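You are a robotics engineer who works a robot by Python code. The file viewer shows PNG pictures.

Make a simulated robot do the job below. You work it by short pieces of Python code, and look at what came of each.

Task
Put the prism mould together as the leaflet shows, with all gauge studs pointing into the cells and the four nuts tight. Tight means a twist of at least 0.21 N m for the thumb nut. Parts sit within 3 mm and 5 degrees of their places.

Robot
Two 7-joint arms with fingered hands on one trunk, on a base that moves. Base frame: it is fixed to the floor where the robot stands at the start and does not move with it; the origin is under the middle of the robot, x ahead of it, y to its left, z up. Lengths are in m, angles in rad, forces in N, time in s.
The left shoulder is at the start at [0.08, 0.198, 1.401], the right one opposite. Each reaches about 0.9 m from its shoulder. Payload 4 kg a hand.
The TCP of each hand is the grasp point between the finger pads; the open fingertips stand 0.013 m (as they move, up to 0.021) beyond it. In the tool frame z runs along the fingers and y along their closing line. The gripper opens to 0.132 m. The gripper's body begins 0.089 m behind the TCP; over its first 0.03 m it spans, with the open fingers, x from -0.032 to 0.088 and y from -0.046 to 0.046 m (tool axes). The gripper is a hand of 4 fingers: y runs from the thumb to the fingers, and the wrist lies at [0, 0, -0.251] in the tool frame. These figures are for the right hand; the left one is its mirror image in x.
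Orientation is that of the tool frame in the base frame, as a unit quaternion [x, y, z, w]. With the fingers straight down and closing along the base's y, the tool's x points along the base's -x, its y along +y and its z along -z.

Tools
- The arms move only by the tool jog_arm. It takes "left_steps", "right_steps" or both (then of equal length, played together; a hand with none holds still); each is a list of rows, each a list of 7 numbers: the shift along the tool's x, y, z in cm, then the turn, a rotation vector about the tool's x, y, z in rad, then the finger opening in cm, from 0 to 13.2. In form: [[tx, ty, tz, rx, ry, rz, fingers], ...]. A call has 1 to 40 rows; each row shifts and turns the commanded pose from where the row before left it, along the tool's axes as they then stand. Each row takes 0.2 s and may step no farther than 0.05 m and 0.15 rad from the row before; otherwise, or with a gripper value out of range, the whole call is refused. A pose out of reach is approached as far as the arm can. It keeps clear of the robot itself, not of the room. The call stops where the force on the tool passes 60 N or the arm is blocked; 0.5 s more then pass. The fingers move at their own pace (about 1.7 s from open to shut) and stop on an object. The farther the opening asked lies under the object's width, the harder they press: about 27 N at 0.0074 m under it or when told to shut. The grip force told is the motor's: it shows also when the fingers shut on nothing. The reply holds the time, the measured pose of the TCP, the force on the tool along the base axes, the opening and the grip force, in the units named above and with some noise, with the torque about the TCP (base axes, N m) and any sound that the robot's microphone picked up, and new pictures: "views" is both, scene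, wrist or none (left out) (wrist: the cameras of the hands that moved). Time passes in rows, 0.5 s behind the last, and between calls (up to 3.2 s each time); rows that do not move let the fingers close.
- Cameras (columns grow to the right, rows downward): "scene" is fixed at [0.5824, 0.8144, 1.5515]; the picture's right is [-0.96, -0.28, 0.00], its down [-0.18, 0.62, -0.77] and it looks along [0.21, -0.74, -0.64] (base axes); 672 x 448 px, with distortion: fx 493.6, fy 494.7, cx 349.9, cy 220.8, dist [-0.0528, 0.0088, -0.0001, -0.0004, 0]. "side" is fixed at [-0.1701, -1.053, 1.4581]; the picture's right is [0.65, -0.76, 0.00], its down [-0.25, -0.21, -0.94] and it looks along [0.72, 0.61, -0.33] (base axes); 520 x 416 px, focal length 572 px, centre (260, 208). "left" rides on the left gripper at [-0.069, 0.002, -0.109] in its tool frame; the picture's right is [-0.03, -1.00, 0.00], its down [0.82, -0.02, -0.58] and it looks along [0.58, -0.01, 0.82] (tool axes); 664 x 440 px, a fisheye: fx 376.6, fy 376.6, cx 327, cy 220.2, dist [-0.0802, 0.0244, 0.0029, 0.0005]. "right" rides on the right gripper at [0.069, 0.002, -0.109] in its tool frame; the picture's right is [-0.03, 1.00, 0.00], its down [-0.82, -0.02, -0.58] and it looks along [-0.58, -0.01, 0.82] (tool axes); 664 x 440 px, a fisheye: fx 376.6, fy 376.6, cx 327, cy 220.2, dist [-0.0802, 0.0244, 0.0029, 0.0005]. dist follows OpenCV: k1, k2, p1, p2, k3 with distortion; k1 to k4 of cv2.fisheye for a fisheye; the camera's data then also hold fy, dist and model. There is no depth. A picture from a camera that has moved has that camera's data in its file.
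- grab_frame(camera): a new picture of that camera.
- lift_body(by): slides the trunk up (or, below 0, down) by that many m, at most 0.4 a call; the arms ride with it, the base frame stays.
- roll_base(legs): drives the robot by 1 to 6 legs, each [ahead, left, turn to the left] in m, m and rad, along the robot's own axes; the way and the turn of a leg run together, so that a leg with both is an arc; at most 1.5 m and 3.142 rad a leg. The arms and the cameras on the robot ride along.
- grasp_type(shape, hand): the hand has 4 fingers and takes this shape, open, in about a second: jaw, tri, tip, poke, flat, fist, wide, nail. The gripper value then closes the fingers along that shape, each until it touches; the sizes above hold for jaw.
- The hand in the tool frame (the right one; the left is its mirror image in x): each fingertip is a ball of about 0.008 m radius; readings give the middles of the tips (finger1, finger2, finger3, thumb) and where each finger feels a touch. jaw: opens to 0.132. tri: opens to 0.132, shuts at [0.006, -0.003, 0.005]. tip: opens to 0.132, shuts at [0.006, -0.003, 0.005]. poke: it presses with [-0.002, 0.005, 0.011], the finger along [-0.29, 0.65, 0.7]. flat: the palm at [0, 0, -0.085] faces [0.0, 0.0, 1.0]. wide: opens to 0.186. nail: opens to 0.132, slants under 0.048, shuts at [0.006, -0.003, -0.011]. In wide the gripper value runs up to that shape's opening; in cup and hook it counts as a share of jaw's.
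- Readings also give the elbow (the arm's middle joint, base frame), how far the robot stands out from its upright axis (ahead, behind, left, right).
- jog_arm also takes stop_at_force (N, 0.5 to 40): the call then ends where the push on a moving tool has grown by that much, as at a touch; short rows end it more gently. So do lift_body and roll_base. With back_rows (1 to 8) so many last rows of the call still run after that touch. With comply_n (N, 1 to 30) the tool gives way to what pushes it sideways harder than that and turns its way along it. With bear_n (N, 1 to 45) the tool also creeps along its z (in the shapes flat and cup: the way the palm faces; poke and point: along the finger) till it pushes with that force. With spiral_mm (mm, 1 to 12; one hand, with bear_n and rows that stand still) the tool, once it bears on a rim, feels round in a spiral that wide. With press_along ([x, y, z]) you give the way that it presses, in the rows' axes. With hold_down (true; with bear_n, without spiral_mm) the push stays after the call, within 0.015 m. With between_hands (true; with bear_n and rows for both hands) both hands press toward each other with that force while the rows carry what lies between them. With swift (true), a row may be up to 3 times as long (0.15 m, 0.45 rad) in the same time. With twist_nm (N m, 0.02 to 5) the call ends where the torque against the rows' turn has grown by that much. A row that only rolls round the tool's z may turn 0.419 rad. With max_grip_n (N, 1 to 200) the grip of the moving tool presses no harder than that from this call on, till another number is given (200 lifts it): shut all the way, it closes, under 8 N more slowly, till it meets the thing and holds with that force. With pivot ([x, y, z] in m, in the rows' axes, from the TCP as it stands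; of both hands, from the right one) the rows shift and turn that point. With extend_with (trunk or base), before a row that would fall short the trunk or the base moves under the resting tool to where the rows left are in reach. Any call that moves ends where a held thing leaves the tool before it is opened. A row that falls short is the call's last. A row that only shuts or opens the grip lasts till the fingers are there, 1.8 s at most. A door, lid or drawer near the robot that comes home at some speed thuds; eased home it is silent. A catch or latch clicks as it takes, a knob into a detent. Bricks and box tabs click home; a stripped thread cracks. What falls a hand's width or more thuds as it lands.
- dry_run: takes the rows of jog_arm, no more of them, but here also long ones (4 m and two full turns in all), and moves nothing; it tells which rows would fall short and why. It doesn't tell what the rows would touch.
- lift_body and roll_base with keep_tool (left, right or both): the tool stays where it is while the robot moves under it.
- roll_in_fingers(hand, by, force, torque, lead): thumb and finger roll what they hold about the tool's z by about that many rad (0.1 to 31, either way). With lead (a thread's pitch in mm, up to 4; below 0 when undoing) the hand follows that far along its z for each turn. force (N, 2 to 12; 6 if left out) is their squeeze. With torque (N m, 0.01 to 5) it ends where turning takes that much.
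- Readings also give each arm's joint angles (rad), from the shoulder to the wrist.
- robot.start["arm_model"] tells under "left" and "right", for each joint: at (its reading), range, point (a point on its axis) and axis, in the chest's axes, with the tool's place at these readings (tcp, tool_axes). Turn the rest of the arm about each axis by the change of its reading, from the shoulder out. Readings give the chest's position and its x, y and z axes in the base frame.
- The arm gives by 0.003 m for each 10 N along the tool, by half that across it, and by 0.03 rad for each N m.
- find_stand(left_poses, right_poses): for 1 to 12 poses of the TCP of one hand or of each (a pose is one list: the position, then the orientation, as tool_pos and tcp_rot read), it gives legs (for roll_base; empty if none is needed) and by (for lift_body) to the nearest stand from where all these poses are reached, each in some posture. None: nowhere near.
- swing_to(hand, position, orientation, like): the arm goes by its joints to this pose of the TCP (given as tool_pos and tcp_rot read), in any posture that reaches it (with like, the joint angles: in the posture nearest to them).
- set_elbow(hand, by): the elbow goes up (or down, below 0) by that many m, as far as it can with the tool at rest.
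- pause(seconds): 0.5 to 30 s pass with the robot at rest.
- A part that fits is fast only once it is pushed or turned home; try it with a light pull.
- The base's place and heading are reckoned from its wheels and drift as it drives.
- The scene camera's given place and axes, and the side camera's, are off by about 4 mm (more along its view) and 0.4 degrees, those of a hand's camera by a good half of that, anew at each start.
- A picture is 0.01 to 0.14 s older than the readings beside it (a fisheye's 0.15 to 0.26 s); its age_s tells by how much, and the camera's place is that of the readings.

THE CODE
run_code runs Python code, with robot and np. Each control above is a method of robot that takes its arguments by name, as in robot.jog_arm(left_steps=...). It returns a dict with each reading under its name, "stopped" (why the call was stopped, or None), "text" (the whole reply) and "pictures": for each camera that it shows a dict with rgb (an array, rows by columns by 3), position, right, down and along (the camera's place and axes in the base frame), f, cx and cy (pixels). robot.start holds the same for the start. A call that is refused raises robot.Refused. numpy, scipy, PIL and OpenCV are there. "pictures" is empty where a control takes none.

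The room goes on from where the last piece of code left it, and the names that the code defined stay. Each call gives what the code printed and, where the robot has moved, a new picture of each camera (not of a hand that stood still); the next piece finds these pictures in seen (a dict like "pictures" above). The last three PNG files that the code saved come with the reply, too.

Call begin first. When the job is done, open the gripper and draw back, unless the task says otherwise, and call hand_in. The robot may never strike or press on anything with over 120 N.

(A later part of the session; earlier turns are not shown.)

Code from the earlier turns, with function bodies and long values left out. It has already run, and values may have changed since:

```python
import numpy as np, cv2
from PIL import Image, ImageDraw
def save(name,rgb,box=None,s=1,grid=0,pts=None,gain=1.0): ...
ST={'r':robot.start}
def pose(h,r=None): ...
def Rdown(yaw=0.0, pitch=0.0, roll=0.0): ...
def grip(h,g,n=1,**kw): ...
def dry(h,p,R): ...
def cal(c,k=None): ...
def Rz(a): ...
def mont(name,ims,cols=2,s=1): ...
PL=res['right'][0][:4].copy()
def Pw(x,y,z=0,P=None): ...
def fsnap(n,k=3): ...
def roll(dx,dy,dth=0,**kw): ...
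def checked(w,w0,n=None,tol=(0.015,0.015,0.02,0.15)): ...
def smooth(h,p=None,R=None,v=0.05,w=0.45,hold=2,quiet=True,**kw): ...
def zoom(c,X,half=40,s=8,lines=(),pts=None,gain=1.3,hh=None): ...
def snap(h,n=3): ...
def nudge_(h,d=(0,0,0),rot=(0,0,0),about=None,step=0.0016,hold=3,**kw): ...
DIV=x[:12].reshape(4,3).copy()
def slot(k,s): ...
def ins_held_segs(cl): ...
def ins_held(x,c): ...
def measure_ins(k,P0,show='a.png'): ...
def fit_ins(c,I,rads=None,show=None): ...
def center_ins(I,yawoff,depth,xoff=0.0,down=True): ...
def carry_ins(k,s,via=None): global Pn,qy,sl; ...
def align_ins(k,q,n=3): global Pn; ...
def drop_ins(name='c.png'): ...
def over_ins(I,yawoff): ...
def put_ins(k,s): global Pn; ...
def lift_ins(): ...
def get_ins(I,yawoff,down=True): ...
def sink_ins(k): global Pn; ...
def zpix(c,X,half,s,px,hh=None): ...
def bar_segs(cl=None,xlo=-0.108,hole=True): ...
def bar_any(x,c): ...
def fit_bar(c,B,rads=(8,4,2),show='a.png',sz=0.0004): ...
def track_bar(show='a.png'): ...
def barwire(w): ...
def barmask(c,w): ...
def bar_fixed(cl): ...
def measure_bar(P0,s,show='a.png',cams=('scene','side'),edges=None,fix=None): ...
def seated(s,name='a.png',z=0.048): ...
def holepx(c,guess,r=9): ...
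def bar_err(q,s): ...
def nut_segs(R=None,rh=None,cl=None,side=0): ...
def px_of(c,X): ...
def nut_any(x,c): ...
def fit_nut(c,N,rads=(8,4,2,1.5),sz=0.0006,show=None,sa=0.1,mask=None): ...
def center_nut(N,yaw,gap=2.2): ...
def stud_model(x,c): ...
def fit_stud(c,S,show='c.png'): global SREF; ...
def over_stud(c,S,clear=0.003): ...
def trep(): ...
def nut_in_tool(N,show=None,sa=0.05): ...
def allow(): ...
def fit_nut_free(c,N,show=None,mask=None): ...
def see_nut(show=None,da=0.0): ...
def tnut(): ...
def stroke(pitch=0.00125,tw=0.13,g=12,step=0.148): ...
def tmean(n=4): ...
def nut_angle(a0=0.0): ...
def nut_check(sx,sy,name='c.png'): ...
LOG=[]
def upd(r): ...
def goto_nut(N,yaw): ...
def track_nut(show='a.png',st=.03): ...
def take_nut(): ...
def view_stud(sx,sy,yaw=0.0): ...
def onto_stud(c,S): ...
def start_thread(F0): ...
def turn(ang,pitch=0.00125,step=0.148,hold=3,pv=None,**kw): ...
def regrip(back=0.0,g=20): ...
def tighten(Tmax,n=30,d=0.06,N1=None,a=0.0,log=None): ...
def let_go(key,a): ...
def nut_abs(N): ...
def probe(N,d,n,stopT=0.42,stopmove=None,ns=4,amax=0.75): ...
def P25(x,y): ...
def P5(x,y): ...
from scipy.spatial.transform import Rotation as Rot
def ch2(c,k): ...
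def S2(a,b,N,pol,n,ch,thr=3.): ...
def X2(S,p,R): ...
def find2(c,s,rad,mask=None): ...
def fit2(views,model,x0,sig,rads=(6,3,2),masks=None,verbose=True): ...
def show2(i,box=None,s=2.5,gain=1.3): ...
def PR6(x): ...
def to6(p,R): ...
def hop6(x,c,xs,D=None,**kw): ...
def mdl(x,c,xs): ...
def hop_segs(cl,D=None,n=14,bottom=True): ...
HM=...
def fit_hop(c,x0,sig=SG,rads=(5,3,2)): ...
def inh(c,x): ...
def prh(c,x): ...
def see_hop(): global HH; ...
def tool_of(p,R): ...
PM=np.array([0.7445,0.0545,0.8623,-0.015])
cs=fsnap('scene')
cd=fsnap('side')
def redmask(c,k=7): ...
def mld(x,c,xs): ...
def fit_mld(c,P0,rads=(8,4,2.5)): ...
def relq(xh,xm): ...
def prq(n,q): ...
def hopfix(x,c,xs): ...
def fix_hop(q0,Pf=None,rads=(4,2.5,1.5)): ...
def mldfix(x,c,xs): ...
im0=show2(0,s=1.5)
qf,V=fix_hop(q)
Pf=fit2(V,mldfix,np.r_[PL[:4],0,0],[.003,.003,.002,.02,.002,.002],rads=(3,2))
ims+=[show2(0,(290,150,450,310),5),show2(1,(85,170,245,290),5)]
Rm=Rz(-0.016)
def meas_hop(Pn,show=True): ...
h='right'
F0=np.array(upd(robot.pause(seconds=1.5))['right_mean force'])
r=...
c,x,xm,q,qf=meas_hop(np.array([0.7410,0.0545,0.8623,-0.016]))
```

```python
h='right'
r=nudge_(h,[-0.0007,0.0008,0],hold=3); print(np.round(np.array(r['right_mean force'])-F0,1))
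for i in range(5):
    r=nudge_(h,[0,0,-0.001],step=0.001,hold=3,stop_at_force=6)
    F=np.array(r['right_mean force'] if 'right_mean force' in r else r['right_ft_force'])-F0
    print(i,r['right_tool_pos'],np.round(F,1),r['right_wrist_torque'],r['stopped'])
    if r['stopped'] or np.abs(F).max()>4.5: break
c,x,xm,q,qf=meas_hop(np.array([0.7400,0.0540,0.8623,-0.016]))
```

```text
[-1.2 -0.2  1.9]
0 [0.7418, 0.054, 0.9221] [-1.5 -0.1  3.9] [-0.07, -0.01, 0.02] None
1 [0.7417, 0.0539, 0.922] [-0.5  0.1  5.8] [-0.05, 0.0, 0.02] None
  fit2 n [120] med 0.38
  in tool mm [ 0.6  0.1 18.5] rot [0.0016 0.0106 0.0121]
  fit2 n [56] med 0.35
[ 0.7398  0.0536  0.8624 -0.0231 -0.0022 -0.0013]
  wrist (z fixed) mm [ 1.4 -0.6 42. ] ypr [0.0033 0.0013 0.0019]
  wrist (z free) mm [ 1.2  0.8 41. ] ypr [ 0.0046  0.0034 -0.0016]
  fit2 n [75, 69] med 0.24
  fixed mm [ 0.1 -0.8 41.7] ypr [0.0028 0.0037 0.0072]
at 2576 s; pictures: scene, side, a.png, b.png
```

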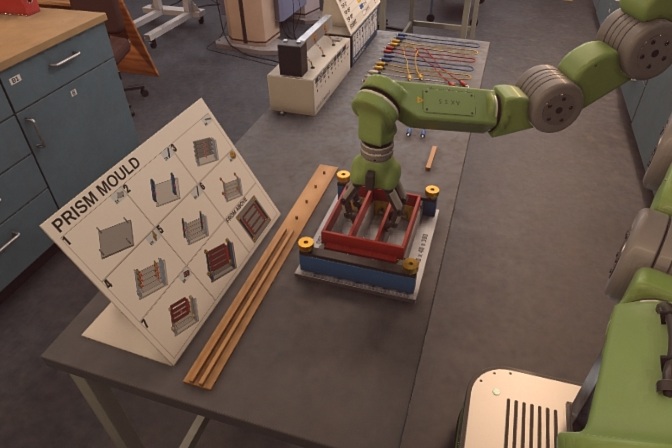

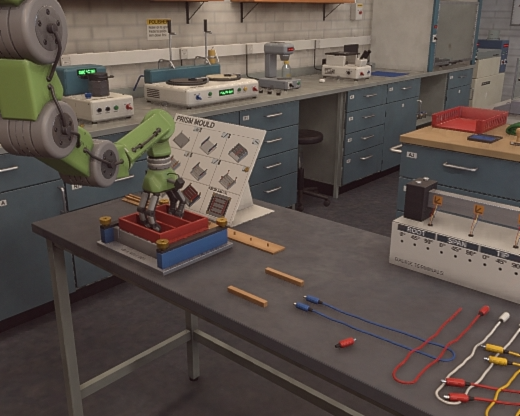

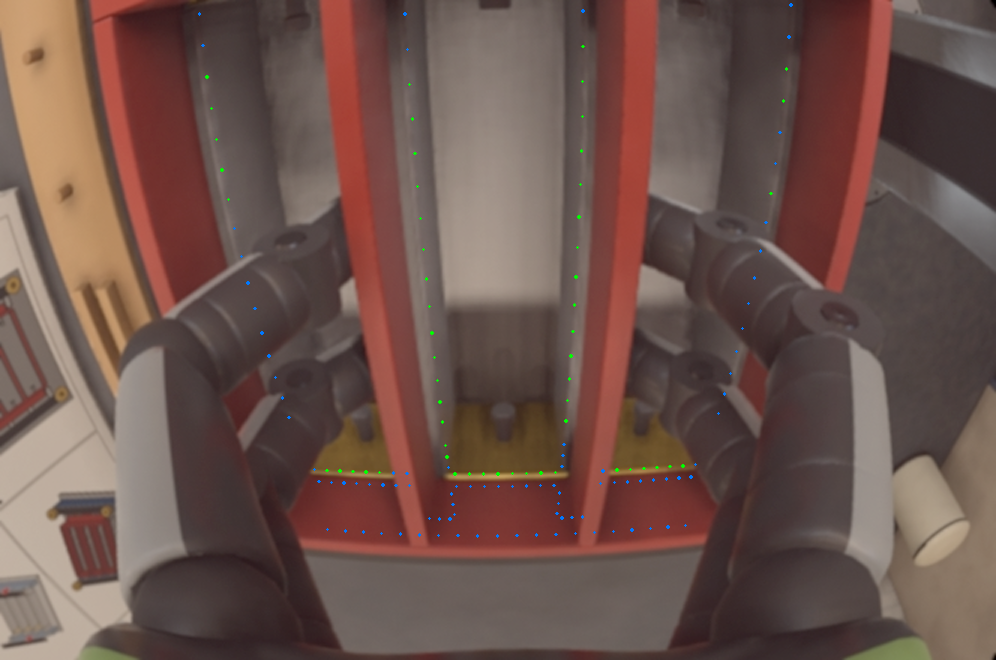

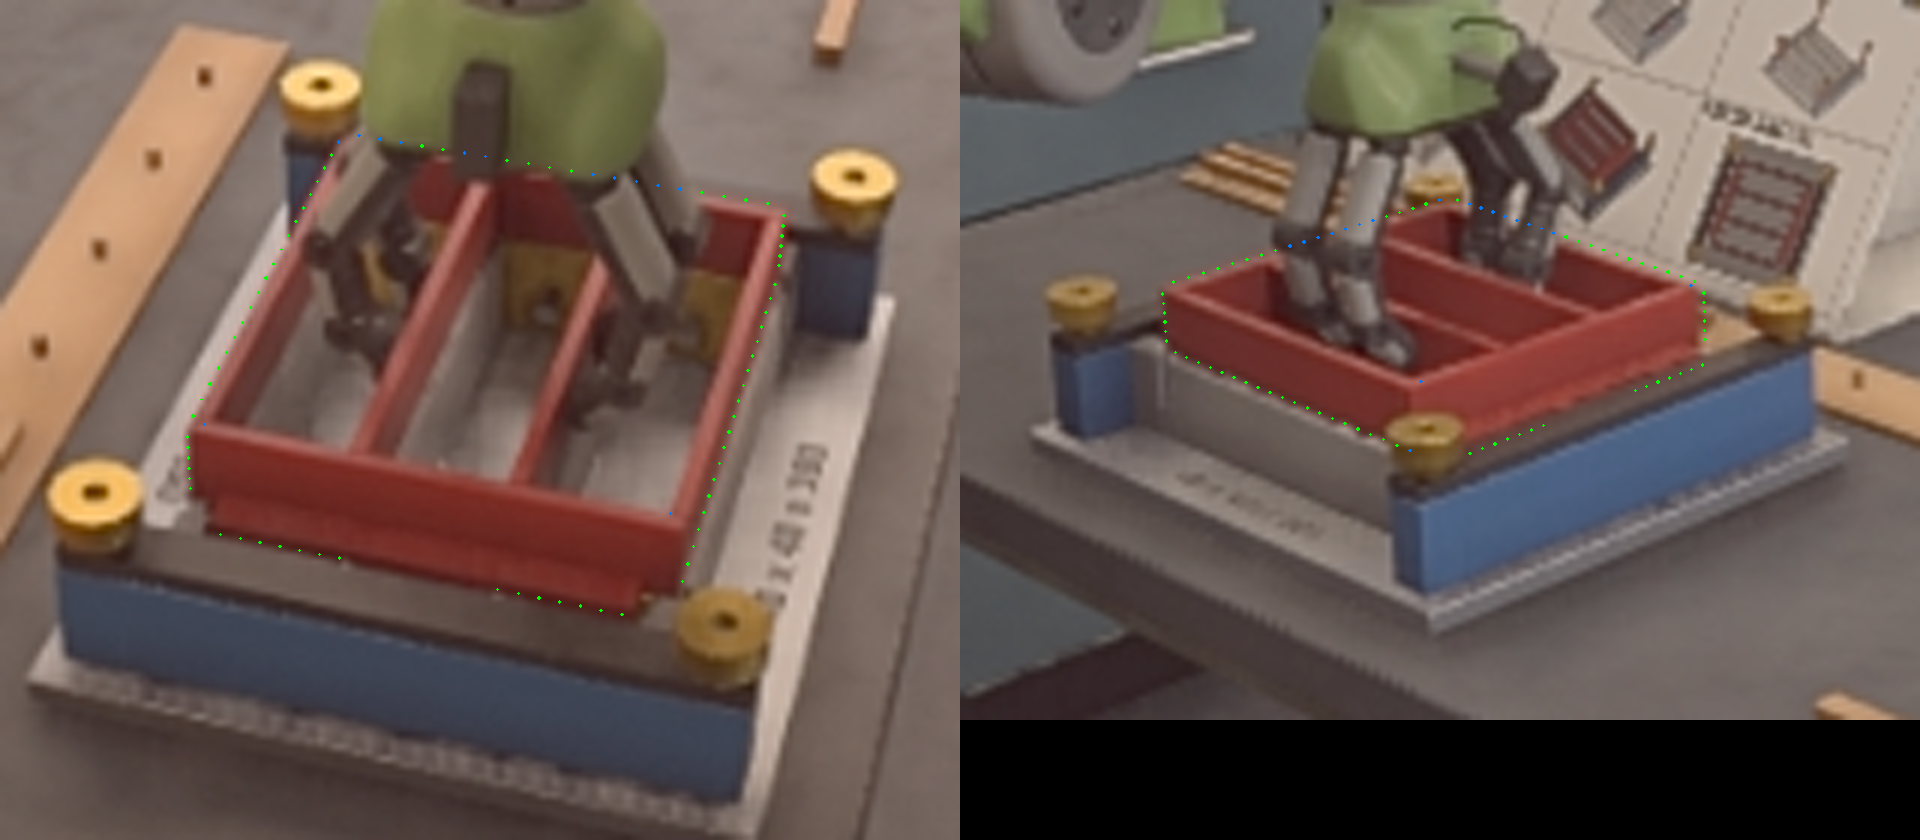

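```python
h='right'
nudge_(h,[0,0,0.0008],hold=1)
grip(h,7.2,n=3,quiet=True); r=ST['r']; print(r['right_finger_gap'],r.get('right_touch'),r['right_ft_force'])
c=snap(h); x=fit_hop(c,x); print(np.round(x,4))
r=nudge_(h,[0,0,0.035],step=0.004,stop_at_force=2.5,hold=0); print(r['stopped'])
assert not r['stopped']
p0,R0=pose(h); smooth(h,[p0[0],p0[1],1.02],v=0.07,hold=0)
grip(h,13.0,n=2,quiet=True)
smooth(h,[0.745,0.01,1.04],R0,v=0.08,hold=3); CF1=snap(h)
save('a.png',CF1['rgb'],s=2.5,gain=1.3)
print(LOG[-3:])
```

```text
0.0719 None [0.0, -0.5, 0.4]
  fit2 n [118] med 0.40
[ 0.7411  0.0524  0.9046 -0.0188  0.002   0.0031]
None
[]
at 2586 s; pictures: scene, right, side, a.png
```

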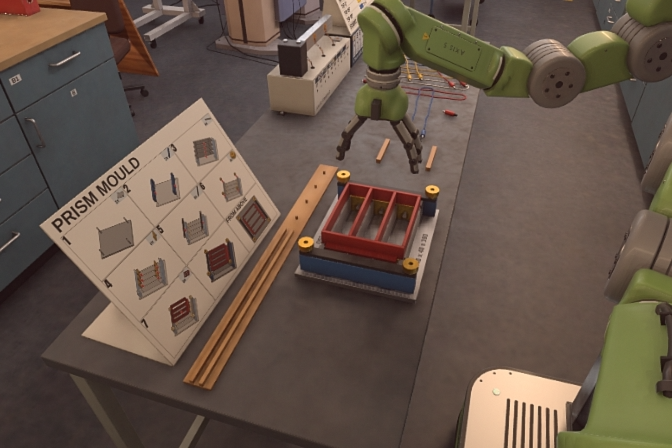

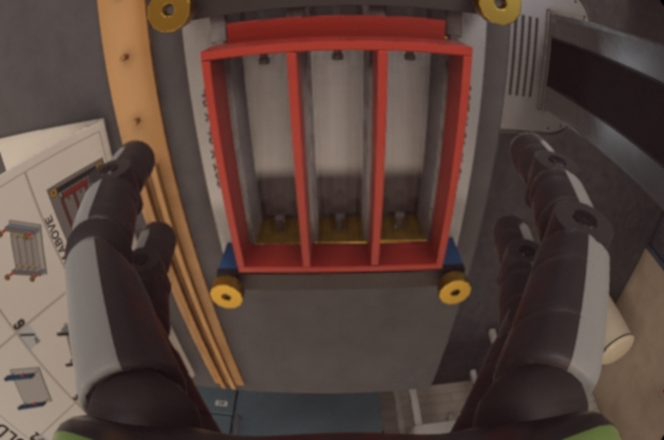

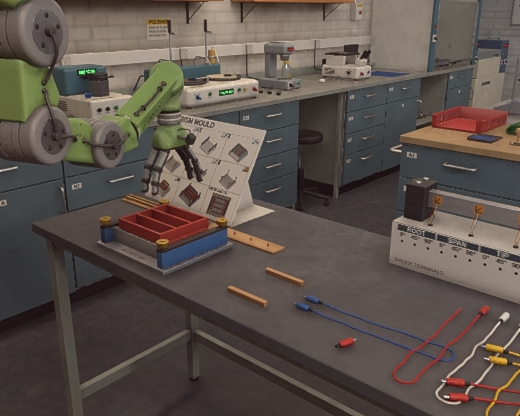

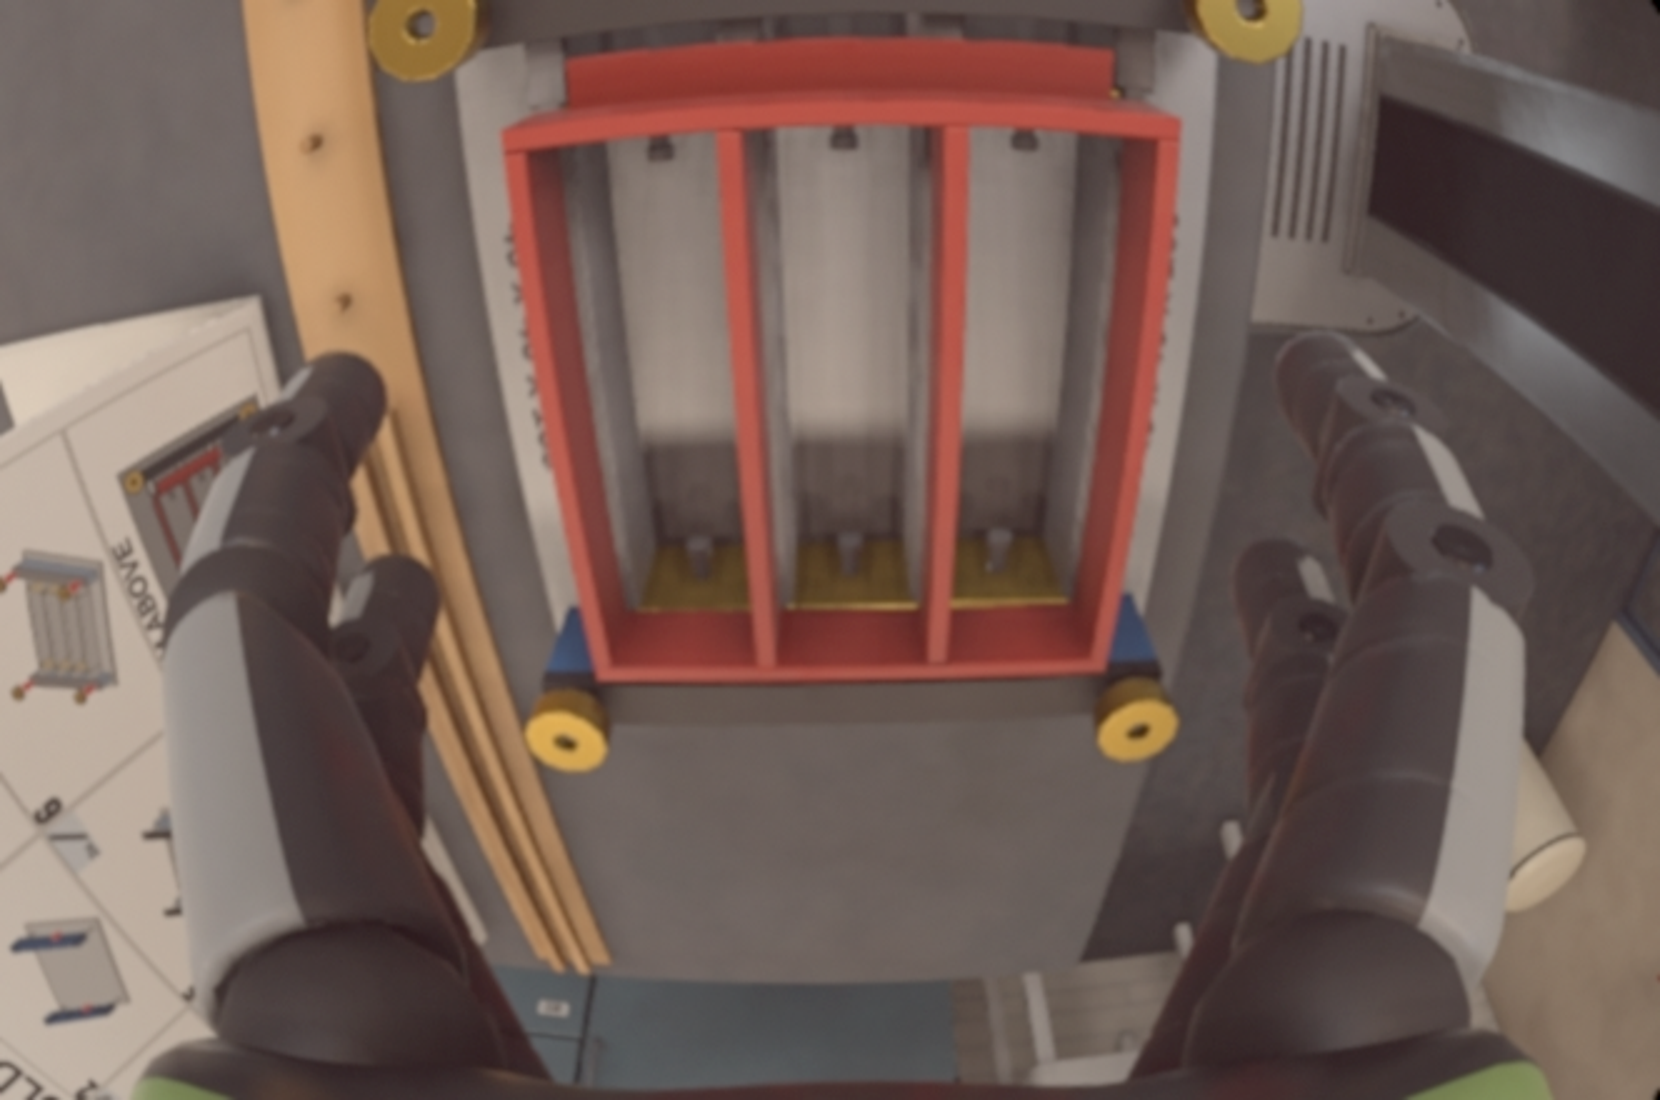

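```python
h='right'
print(dry(h,[0.70,0.054,1.04],Rdown(0)))
smooth(h,[0.70,0.054,1.04],Rdown(-0.016),v=0.1,hold=3); CF2=snap(h)
print(dry(h,[0.60,0.054,0.965],Rdown(0)))
smooth(h,[0.60,0.054,1.02],v=0.1,hold=0)
smooth(h,[0.59,0.054,0.965],v=0.06,hold=3); CF3=snap(h)
save('a.png',CF2['rgb'],s=2.5,gain=1.3); save('b.png',CF3['rgb'],box=(140,130,520,400),s=5,gain=1.4)
def nutring(x,c,xs):
    S=[]
    for sx in(-1,1):
        for sy in(-1,1):
            o=np.array([sx*.1,sy*.118,.068]); cl=np.array(c['position'])-xs[:3]-o; a0=np.arctan2(cl[1],cl[0])
            an=a0+np.pi+np.linspace(-1.6,1.6,13); N=np.c_[np.cos(an),np.sin(an),0*an]
            S.append(dict(X=o+.0148*N,T=np.c_[-np.sin(an),np.cos(an),0*an],N=N,pol=-1,ch='y',thr=6))
    p,R=PR6(x); return X2(S,p,R)
for cc in (CF1,CF2):
    v=cal(cc)
    xh=fit2([v],hop6,[0.741,0.053,0.9035,-0.018,0,0],[.005,.005,.003,.03,.01,.01],rads=(5,3,2))
    xm=fit2([v],nutring,[0.741,0.054,0.8623,-0.018,0,0],[.005,.005,.003,.03,.01,.01],rads=(5,3,2))
    print(np.round(xh,4),np.round(xm,4)); prq('rel. nuts',relq(xh,xm))
```

```text
every row is in reach
right fingertips at the last pose, as now bent (base frame): [[0.681, 0.127, 1.035], [0.717, 0.128, 1.035], [0.718, -0.019, 1.035], [0.682, -0.019, 1.035]]
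None
every row is in reach
right fingertips at the last pose, as now bent (base frame): [[0.582, 0.127, 0.959], [0.618, 0.128, 0.959], [0.617, -0.019, 0.959], [0.581, -0.019, 0.959]]
None
  fit2 n [210] med 0.23
  fit2 n [39] med 0.16
[ 0.7419  0.0545  0.9034 -0.0174  0.0007 -0.0004] [ 0.7419  0.0551  0.8616 -0.0138  0.0017 -0.0013]
  rel. nuts mm [-0.  -0.6 41.8] ypr [-0.0036 -0.001   0.0009]
  fit2 n [216] med 0.27
  fit2 n [39] med 0.13
[ 0.7413  0.054   0.9036 -0.0159  0.0002  0.    ] [ 0.7412  0.0549  0.8621 -0.0136  0.0011 -0.0009]
  rel. nuts mm [ 0.1 -0.9 41.5] ypr [-0.0023 -0.0009  0.0009]
at 2594 s; pictures: scene, right, side, a.png, b.png
```

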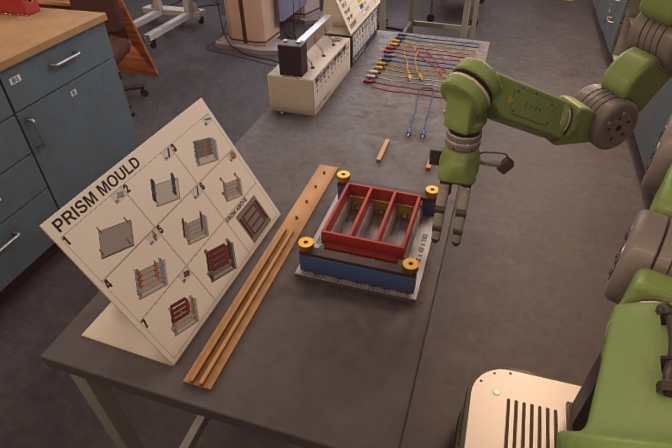

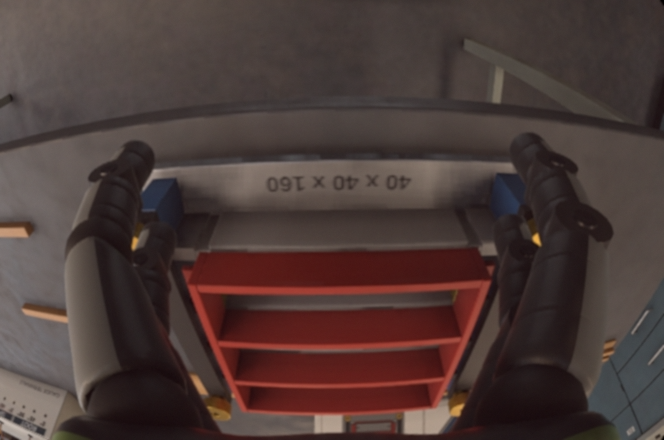

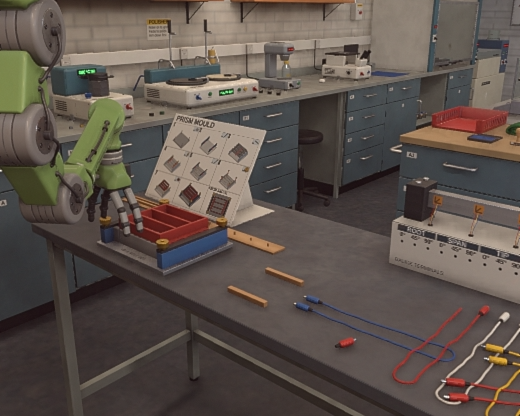

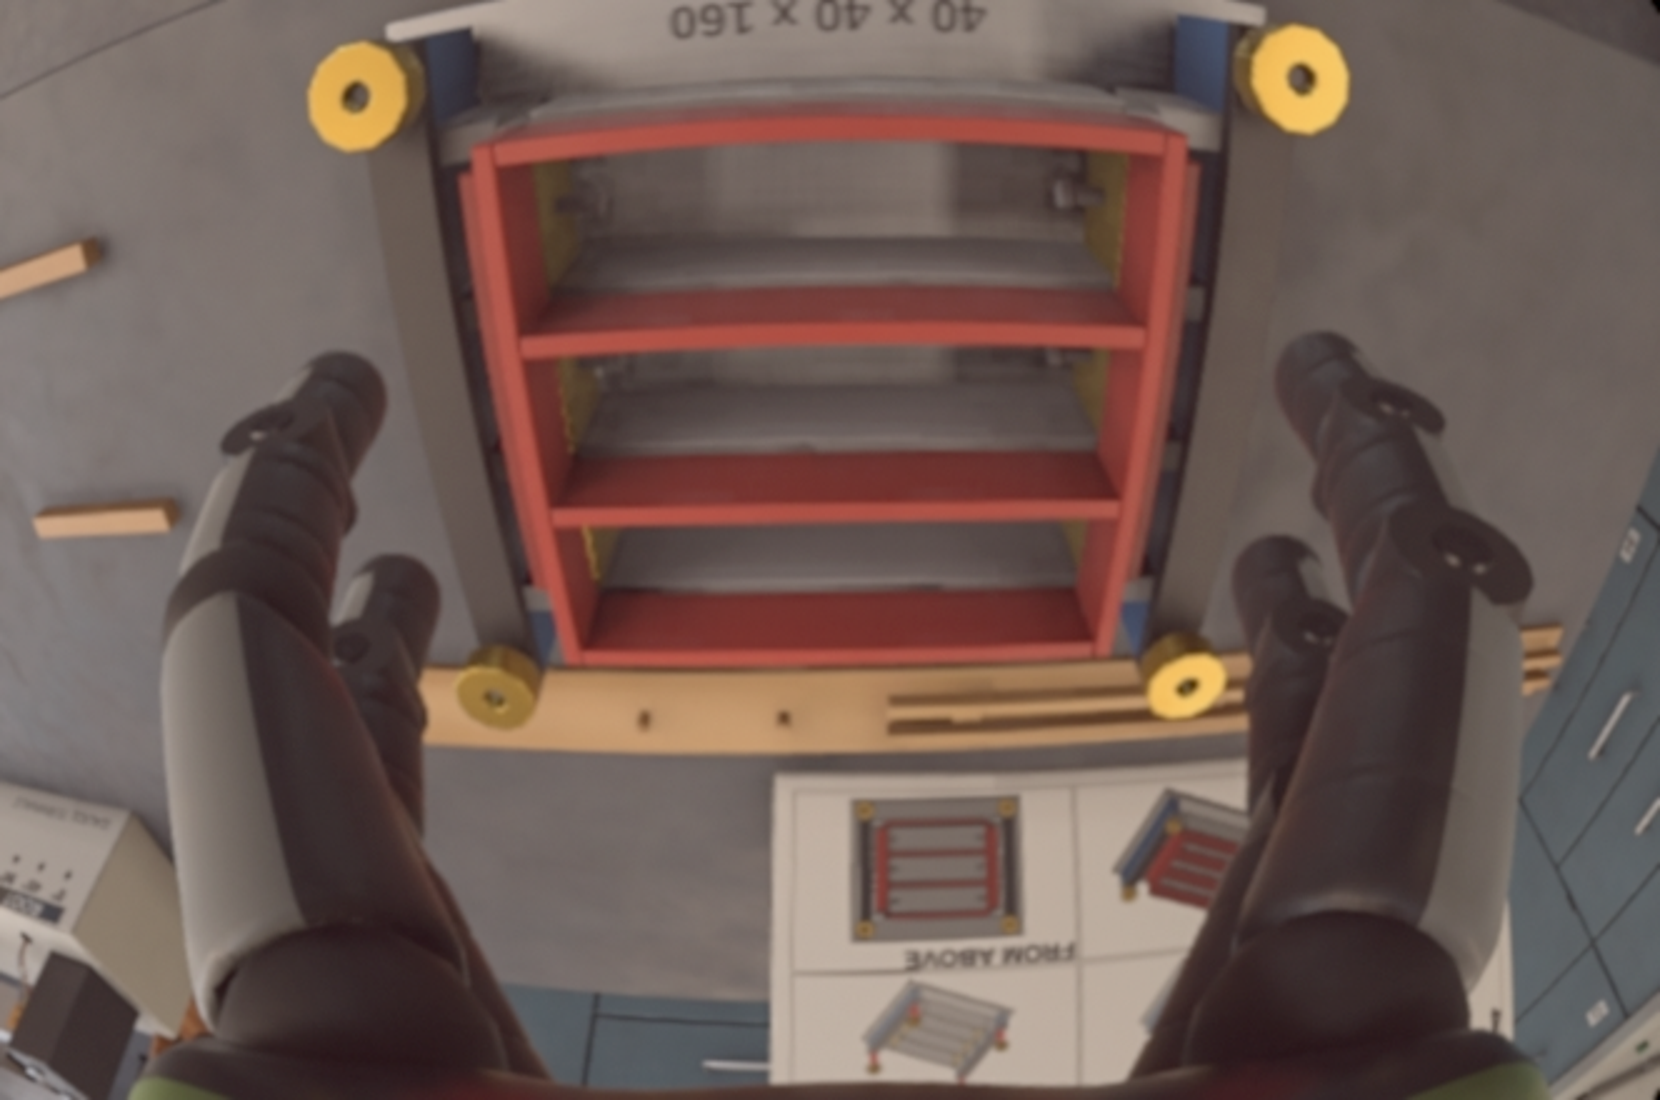

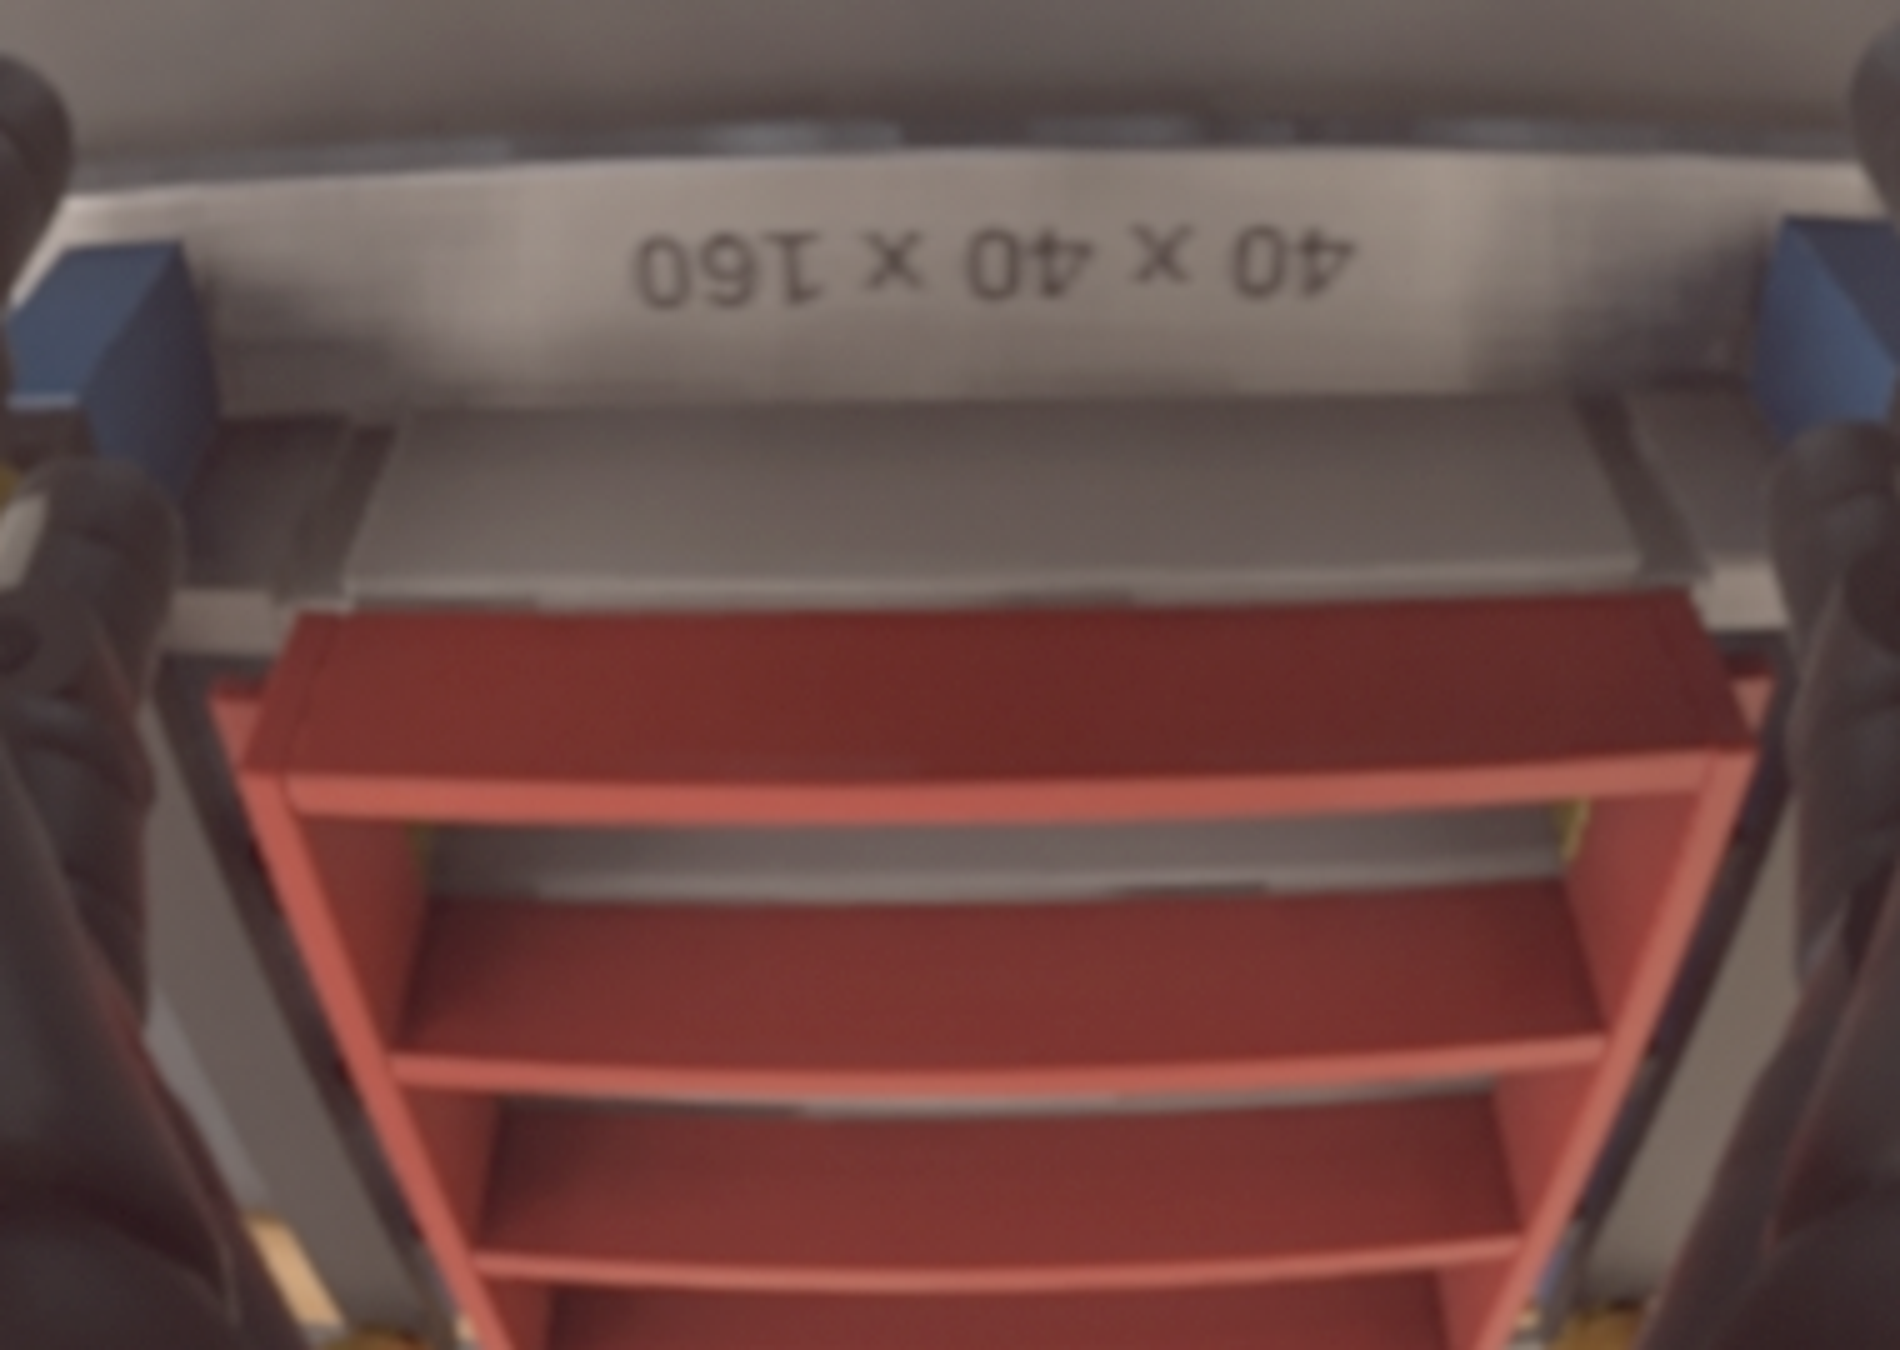

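```python
h='right'
p0,R0=pose(h); smooth(h,[p0[0],p0[1],1.03],v=0.08,hold=0)
roll(-0.15,0.0)
Rp=Rot.from_rotvec([0,-0.55,0])*Rdown(0); print(Rp.apply([0,0,1]))
tgt=np.array([0.555,0.054,0.905])
print(dry(h,tgt+[0,0,0.1],Rp)); print(dry(h,tgt,Rp))
```

```text
base [0.0874, 0.0659, -0.005] None
[ 0.5227  0.     -0.8525]
every row is in reach
right fingertips at the last pose, as now bent (base frame): [[0.539, 0.127, 0.993], [0.569, 0.128, 1.012], [0.569, -0.019, 1.012], [0.539, -0.019, 0.993]]
None
every row is in reach
right fingertips at the last pose, as now bent (base frame): [[0.539, 0.127, 0.893], [0.57, 0.128, 0.912], [0.57, -0.019, 0.912], [0.539, -0.019, 0.893]]
None
at 2597 s; pictures: scene, right, left, side
```

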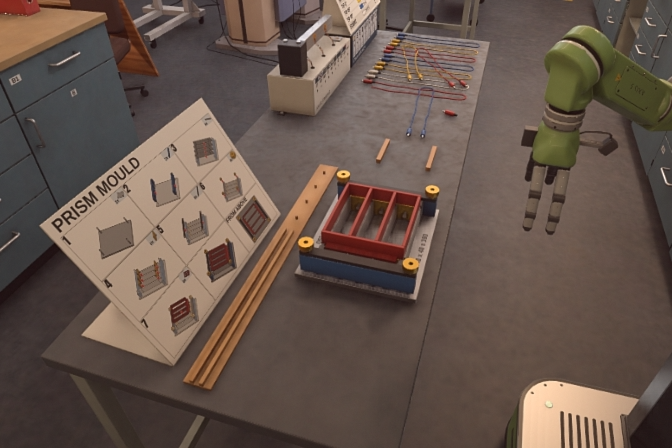

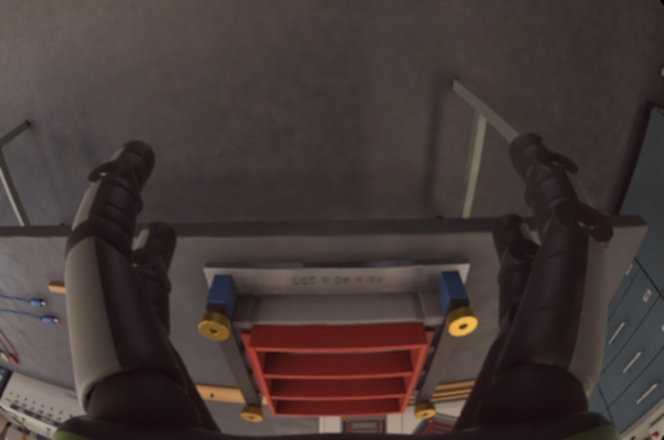

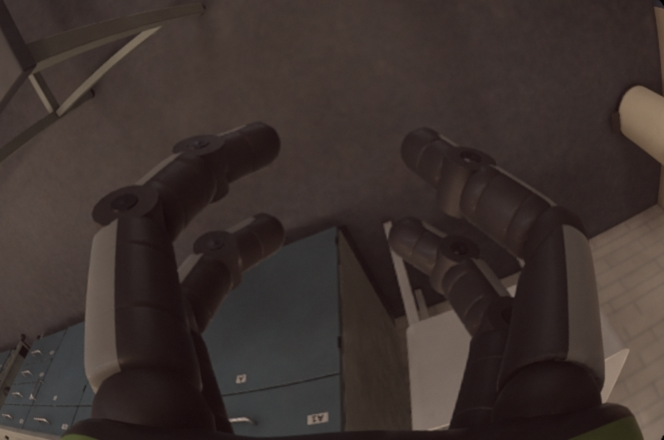

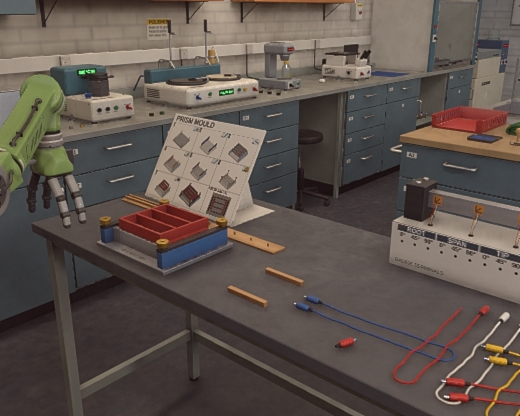

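```python
h='right'
Rp=Rot.from_rotvec([0,-0.70,0])*Rdown(0); tgt=np.array([0.56,0.056,0.895])
smooth(h,tgt+[-0.04,0,0.09],Rp,v=0.1,hold=0)
smooth(h,tgt,Rp,v=0.06,hold=3); CF4=snap(h,5); print(CF4['position'])
im=CF4['rgb']
save('a.png',im,box=(140,150,540,330),s=4.8,gain=1.5)
v=cal(CF4)
xh=fit2([v],hop6,[0.742,0.054,0.9035,-0.016,0,0],[.005,.005,.003,.03,.01,.01],rads=(8,4,2)); print(np.round(xh,4))
```

```text
[0.4355 0.0567 0.9308]
  fit2 n [46] med 0.30
[ 0.7369  0.0471  0.9057 -0.0139 -0.021  -0.0003]
at 2602 s; pictures: scene, right, left, side, a.png
```

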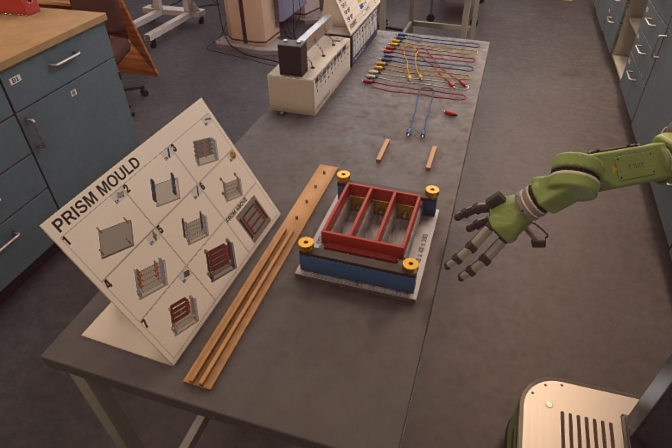

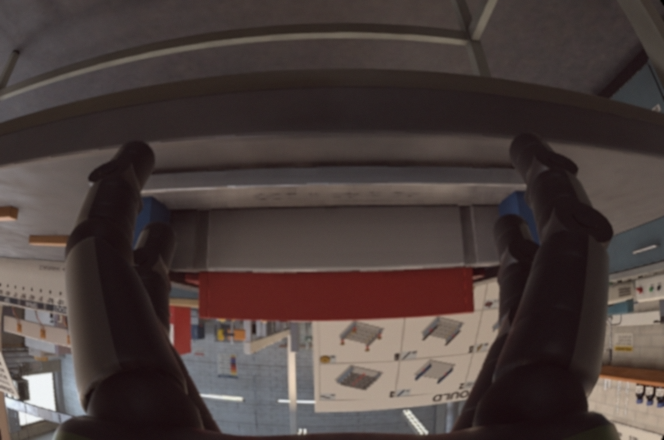

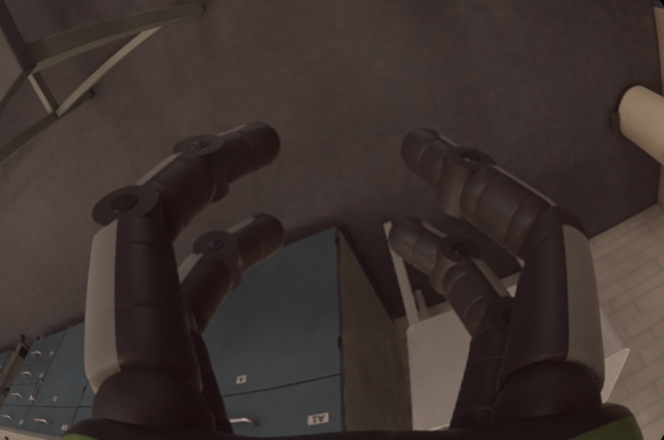

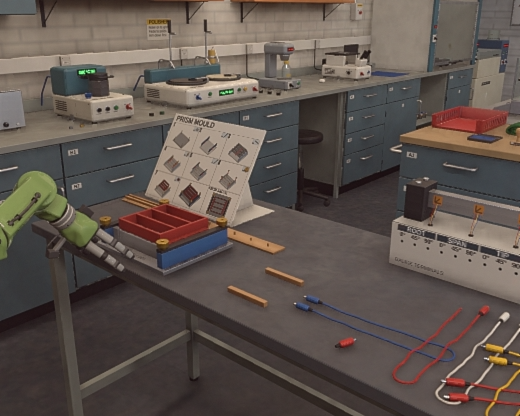

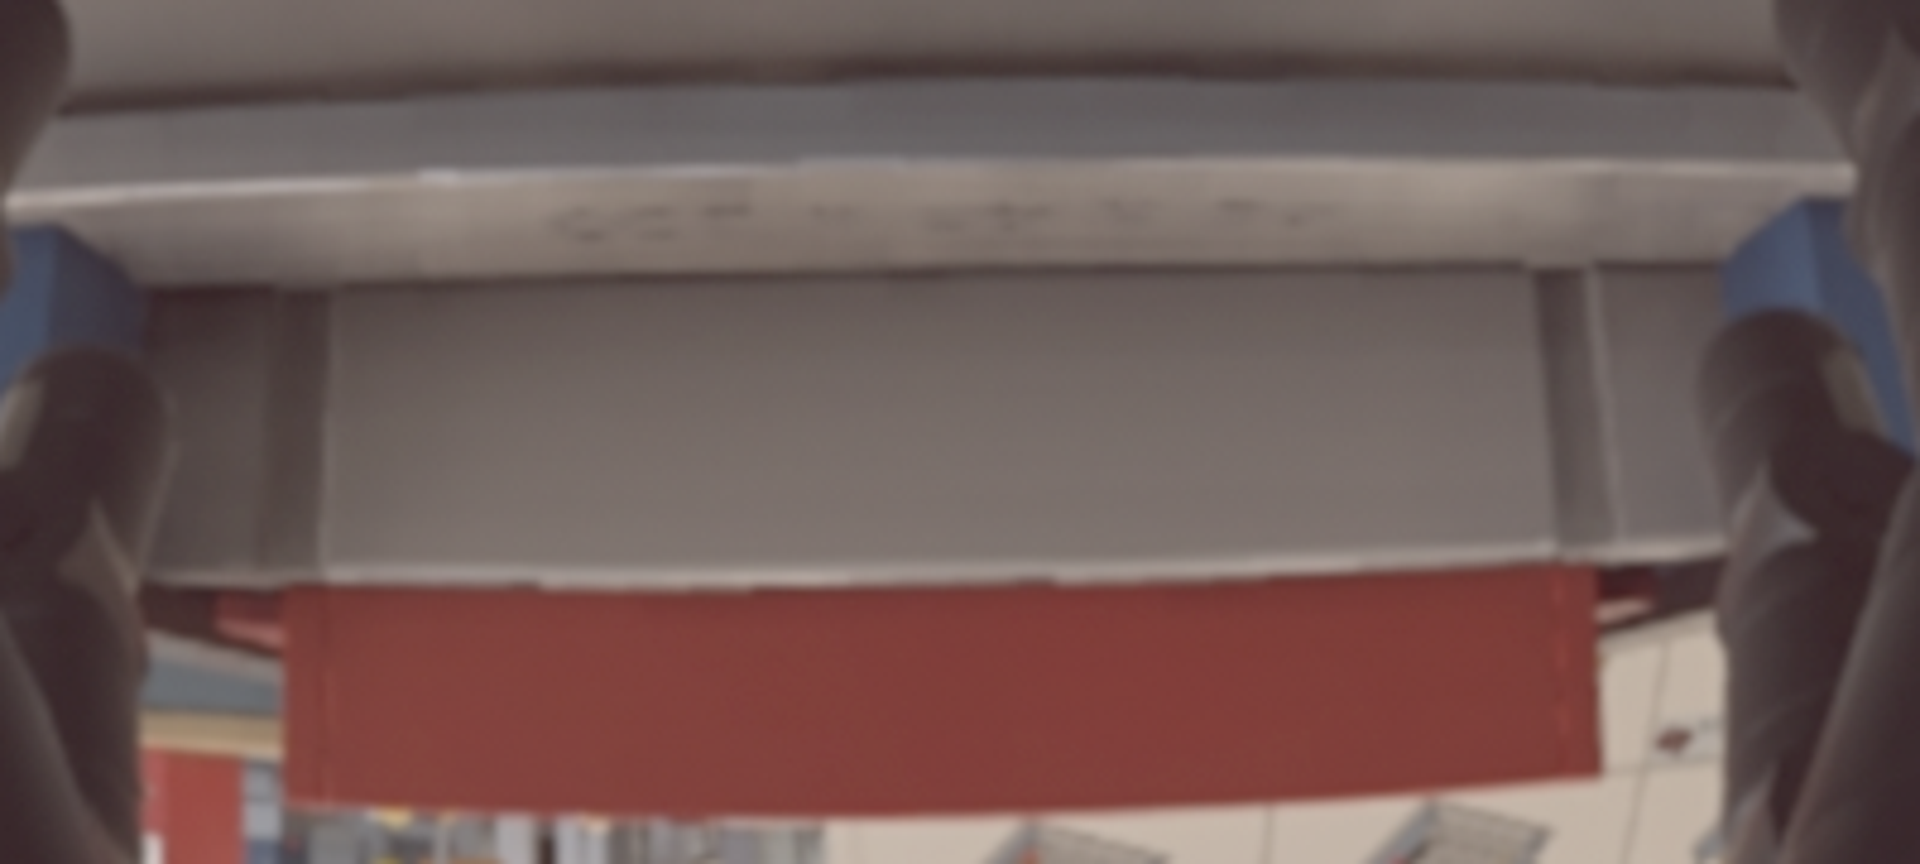

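```python
h='right'
smooth(h,[0.48,0.03,1.0],v=0.08,hold=0)
smooth(h,[0.44,-0.22,1.08],Rdown(0),v=0.12,hold=1)
grip('left',10.0,n=2,quiet=True)
r=upd(robot.pause(seconds=1.0))
print(r['right_tool_pos'],r['left_tool_pos'],r['right_finger_gap'],r['left_finger_gap'],LOG)
cs=fsnap('scene'); cd=fsnap('side')
mont('a.png',[zoom(cs,Pw(0,0,.04),80,6,gain=1.5,hh=70),zoom(cd,Pw(0,0,.04),80,6,gain=1.5,hh=70)],2)
qf,V=fix_hop(np.array([0,-0.0007,0.041,0,0,0])); prq('hopper, fixed cams',qf)
print(np.round(fit2(V,mldfix,np.r_[PL[:4],0,0],[.003,.003,.002,.02,.002,.002],rads=(3,2)),4))
```

```text
!! 2606.6 right hand out of reach, approached as far as the arm can: row 9 (row 9: the arm would meet the robot's body; short by 0.027 m and 0.07 rad)
right t 2606.6 pos [ 0.4497 -0.1574  1.0581] yaw 0.0 z [ 0.171  0.01  -0.985] F [0.7, -0.3, 1.2] T [0.01, -0.01, 0.0] gap 0.1297 grip 0.1 stop None
    right hand out of reach, approached as far as the arm can: row 9 (row 9: the arm would meet the robot's body; short by 0.027 m and 0.07 rad)
    right joints allow a turn about the tool's z of: [2.793, -0.175]
Traceback (most recent call last):
  File "code199", line 3, in <module>
    smooth(h,[0.44,-0.22,1.08],Rdown(0),v=0.12,hold=1)
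    ~~~~~~^^^^^^^^^^^^^^^^^^^^^^^^^^^^^^^^^^^^^^^^^^^^
RuntimeError: move ended short
at 2607 s; pictures: scene, right, side
```

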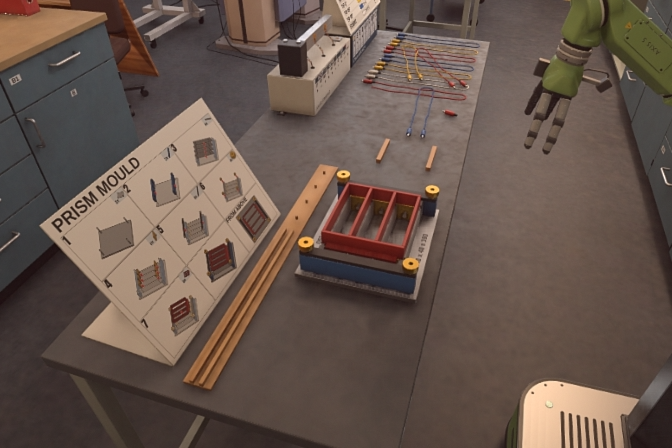

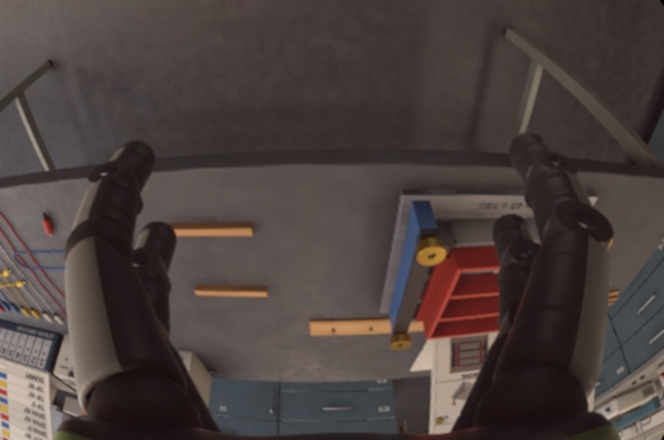

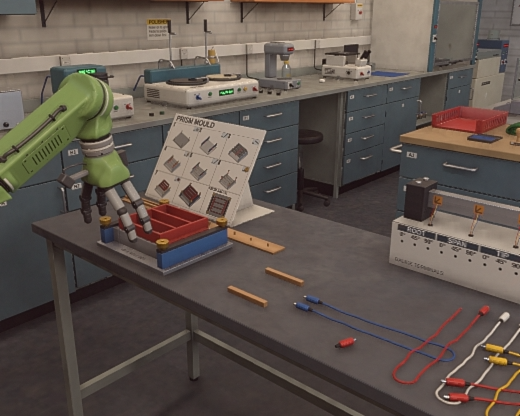

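```python
h='right'
p0,R0=pose(h); r=nudge_(h,[0.03,-0.10,0.05],step=0.015,hold=1); print(r['stopped'], r['right_tool_pos'])
grip('left',10.0,n=2,quiet=True)
r=upd(robot.pause(seconds=1.0))
print(r['right_tool_pos'],r['left_tool_pos'],r['right_finger_gap'],r['left_finger_gap'],r['right_mean force'],LOG)
cs=fsnap('scene'); cd=fsnap('side')
s0=robot.start['pictures']
def up(a,s=1.4): return Image.fromarray(cv2.resize(np.asarray(a).astype(np.uint8),None,fx=s,fy=s,interpolation=cv2.INTER_CUBIC))
mont('a.png',[up(s0['scene']['rgb']),up(cs['rgb'])],2)
mont('b.png',[up(s0['side']['rgb'],1.8),up(cd['rgb'],1.8)],2)
mont('c.png',[zoom(cs,Pw(0,0,.04),80,6,gain=1.5,hh=70),zoom(cd,Pw(0,0,.04),80,6,gain=1.5,hh=70)],2)
qf,V=fix_hop(np.array([0,-0.0007,0.041,0,0,0])); prq('hopper, fixed cams',qf)
print(np.round(fit2(V,mldfix,np.r_[PL[:4],0,0],[.003,.003,.002,.02,.002,.002],rads=(3,2)),4))
```

```text
!! 2606.9 right hand out of reach, approached as far as the arm can: row 1 (row 1: the arm would meet the robot's body; short by 0.014 m and 0.0 rad)
None [0.4495, -0.1574, 1.058]
[0.4497, -0.1574, 1.0579] [0.3101, 0.6931, 1.0597] 0.1297 0.0973 [-0.04, -0.3, -0.18] [(2606.6, "right hand out of reach, approached as far as the arm can: row 9 (row 9: the arm would meet the robot's body; short by 0.027 m and 0.07 rad)"), (2606.9, "right hand out of reach, approached as far as the arm can: row 1 (row 1: the arm would meet the robot's body; short by 0.014 m and 0.0 rad)")]
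  fit2 n [86, 73] med 0.29
  hopper, fixed cams mm [-0.2 -0.9 41.8] ypr [-0.0006  0.0089  0.0035]
  fit2 n [44, 44] med 0.20
[ 0.7456  0.056   0.8615 -0.0235  0.0006 -0.0021]
at 2610 s; pictures: scene, left, side, a.png, b.png, c.png
```

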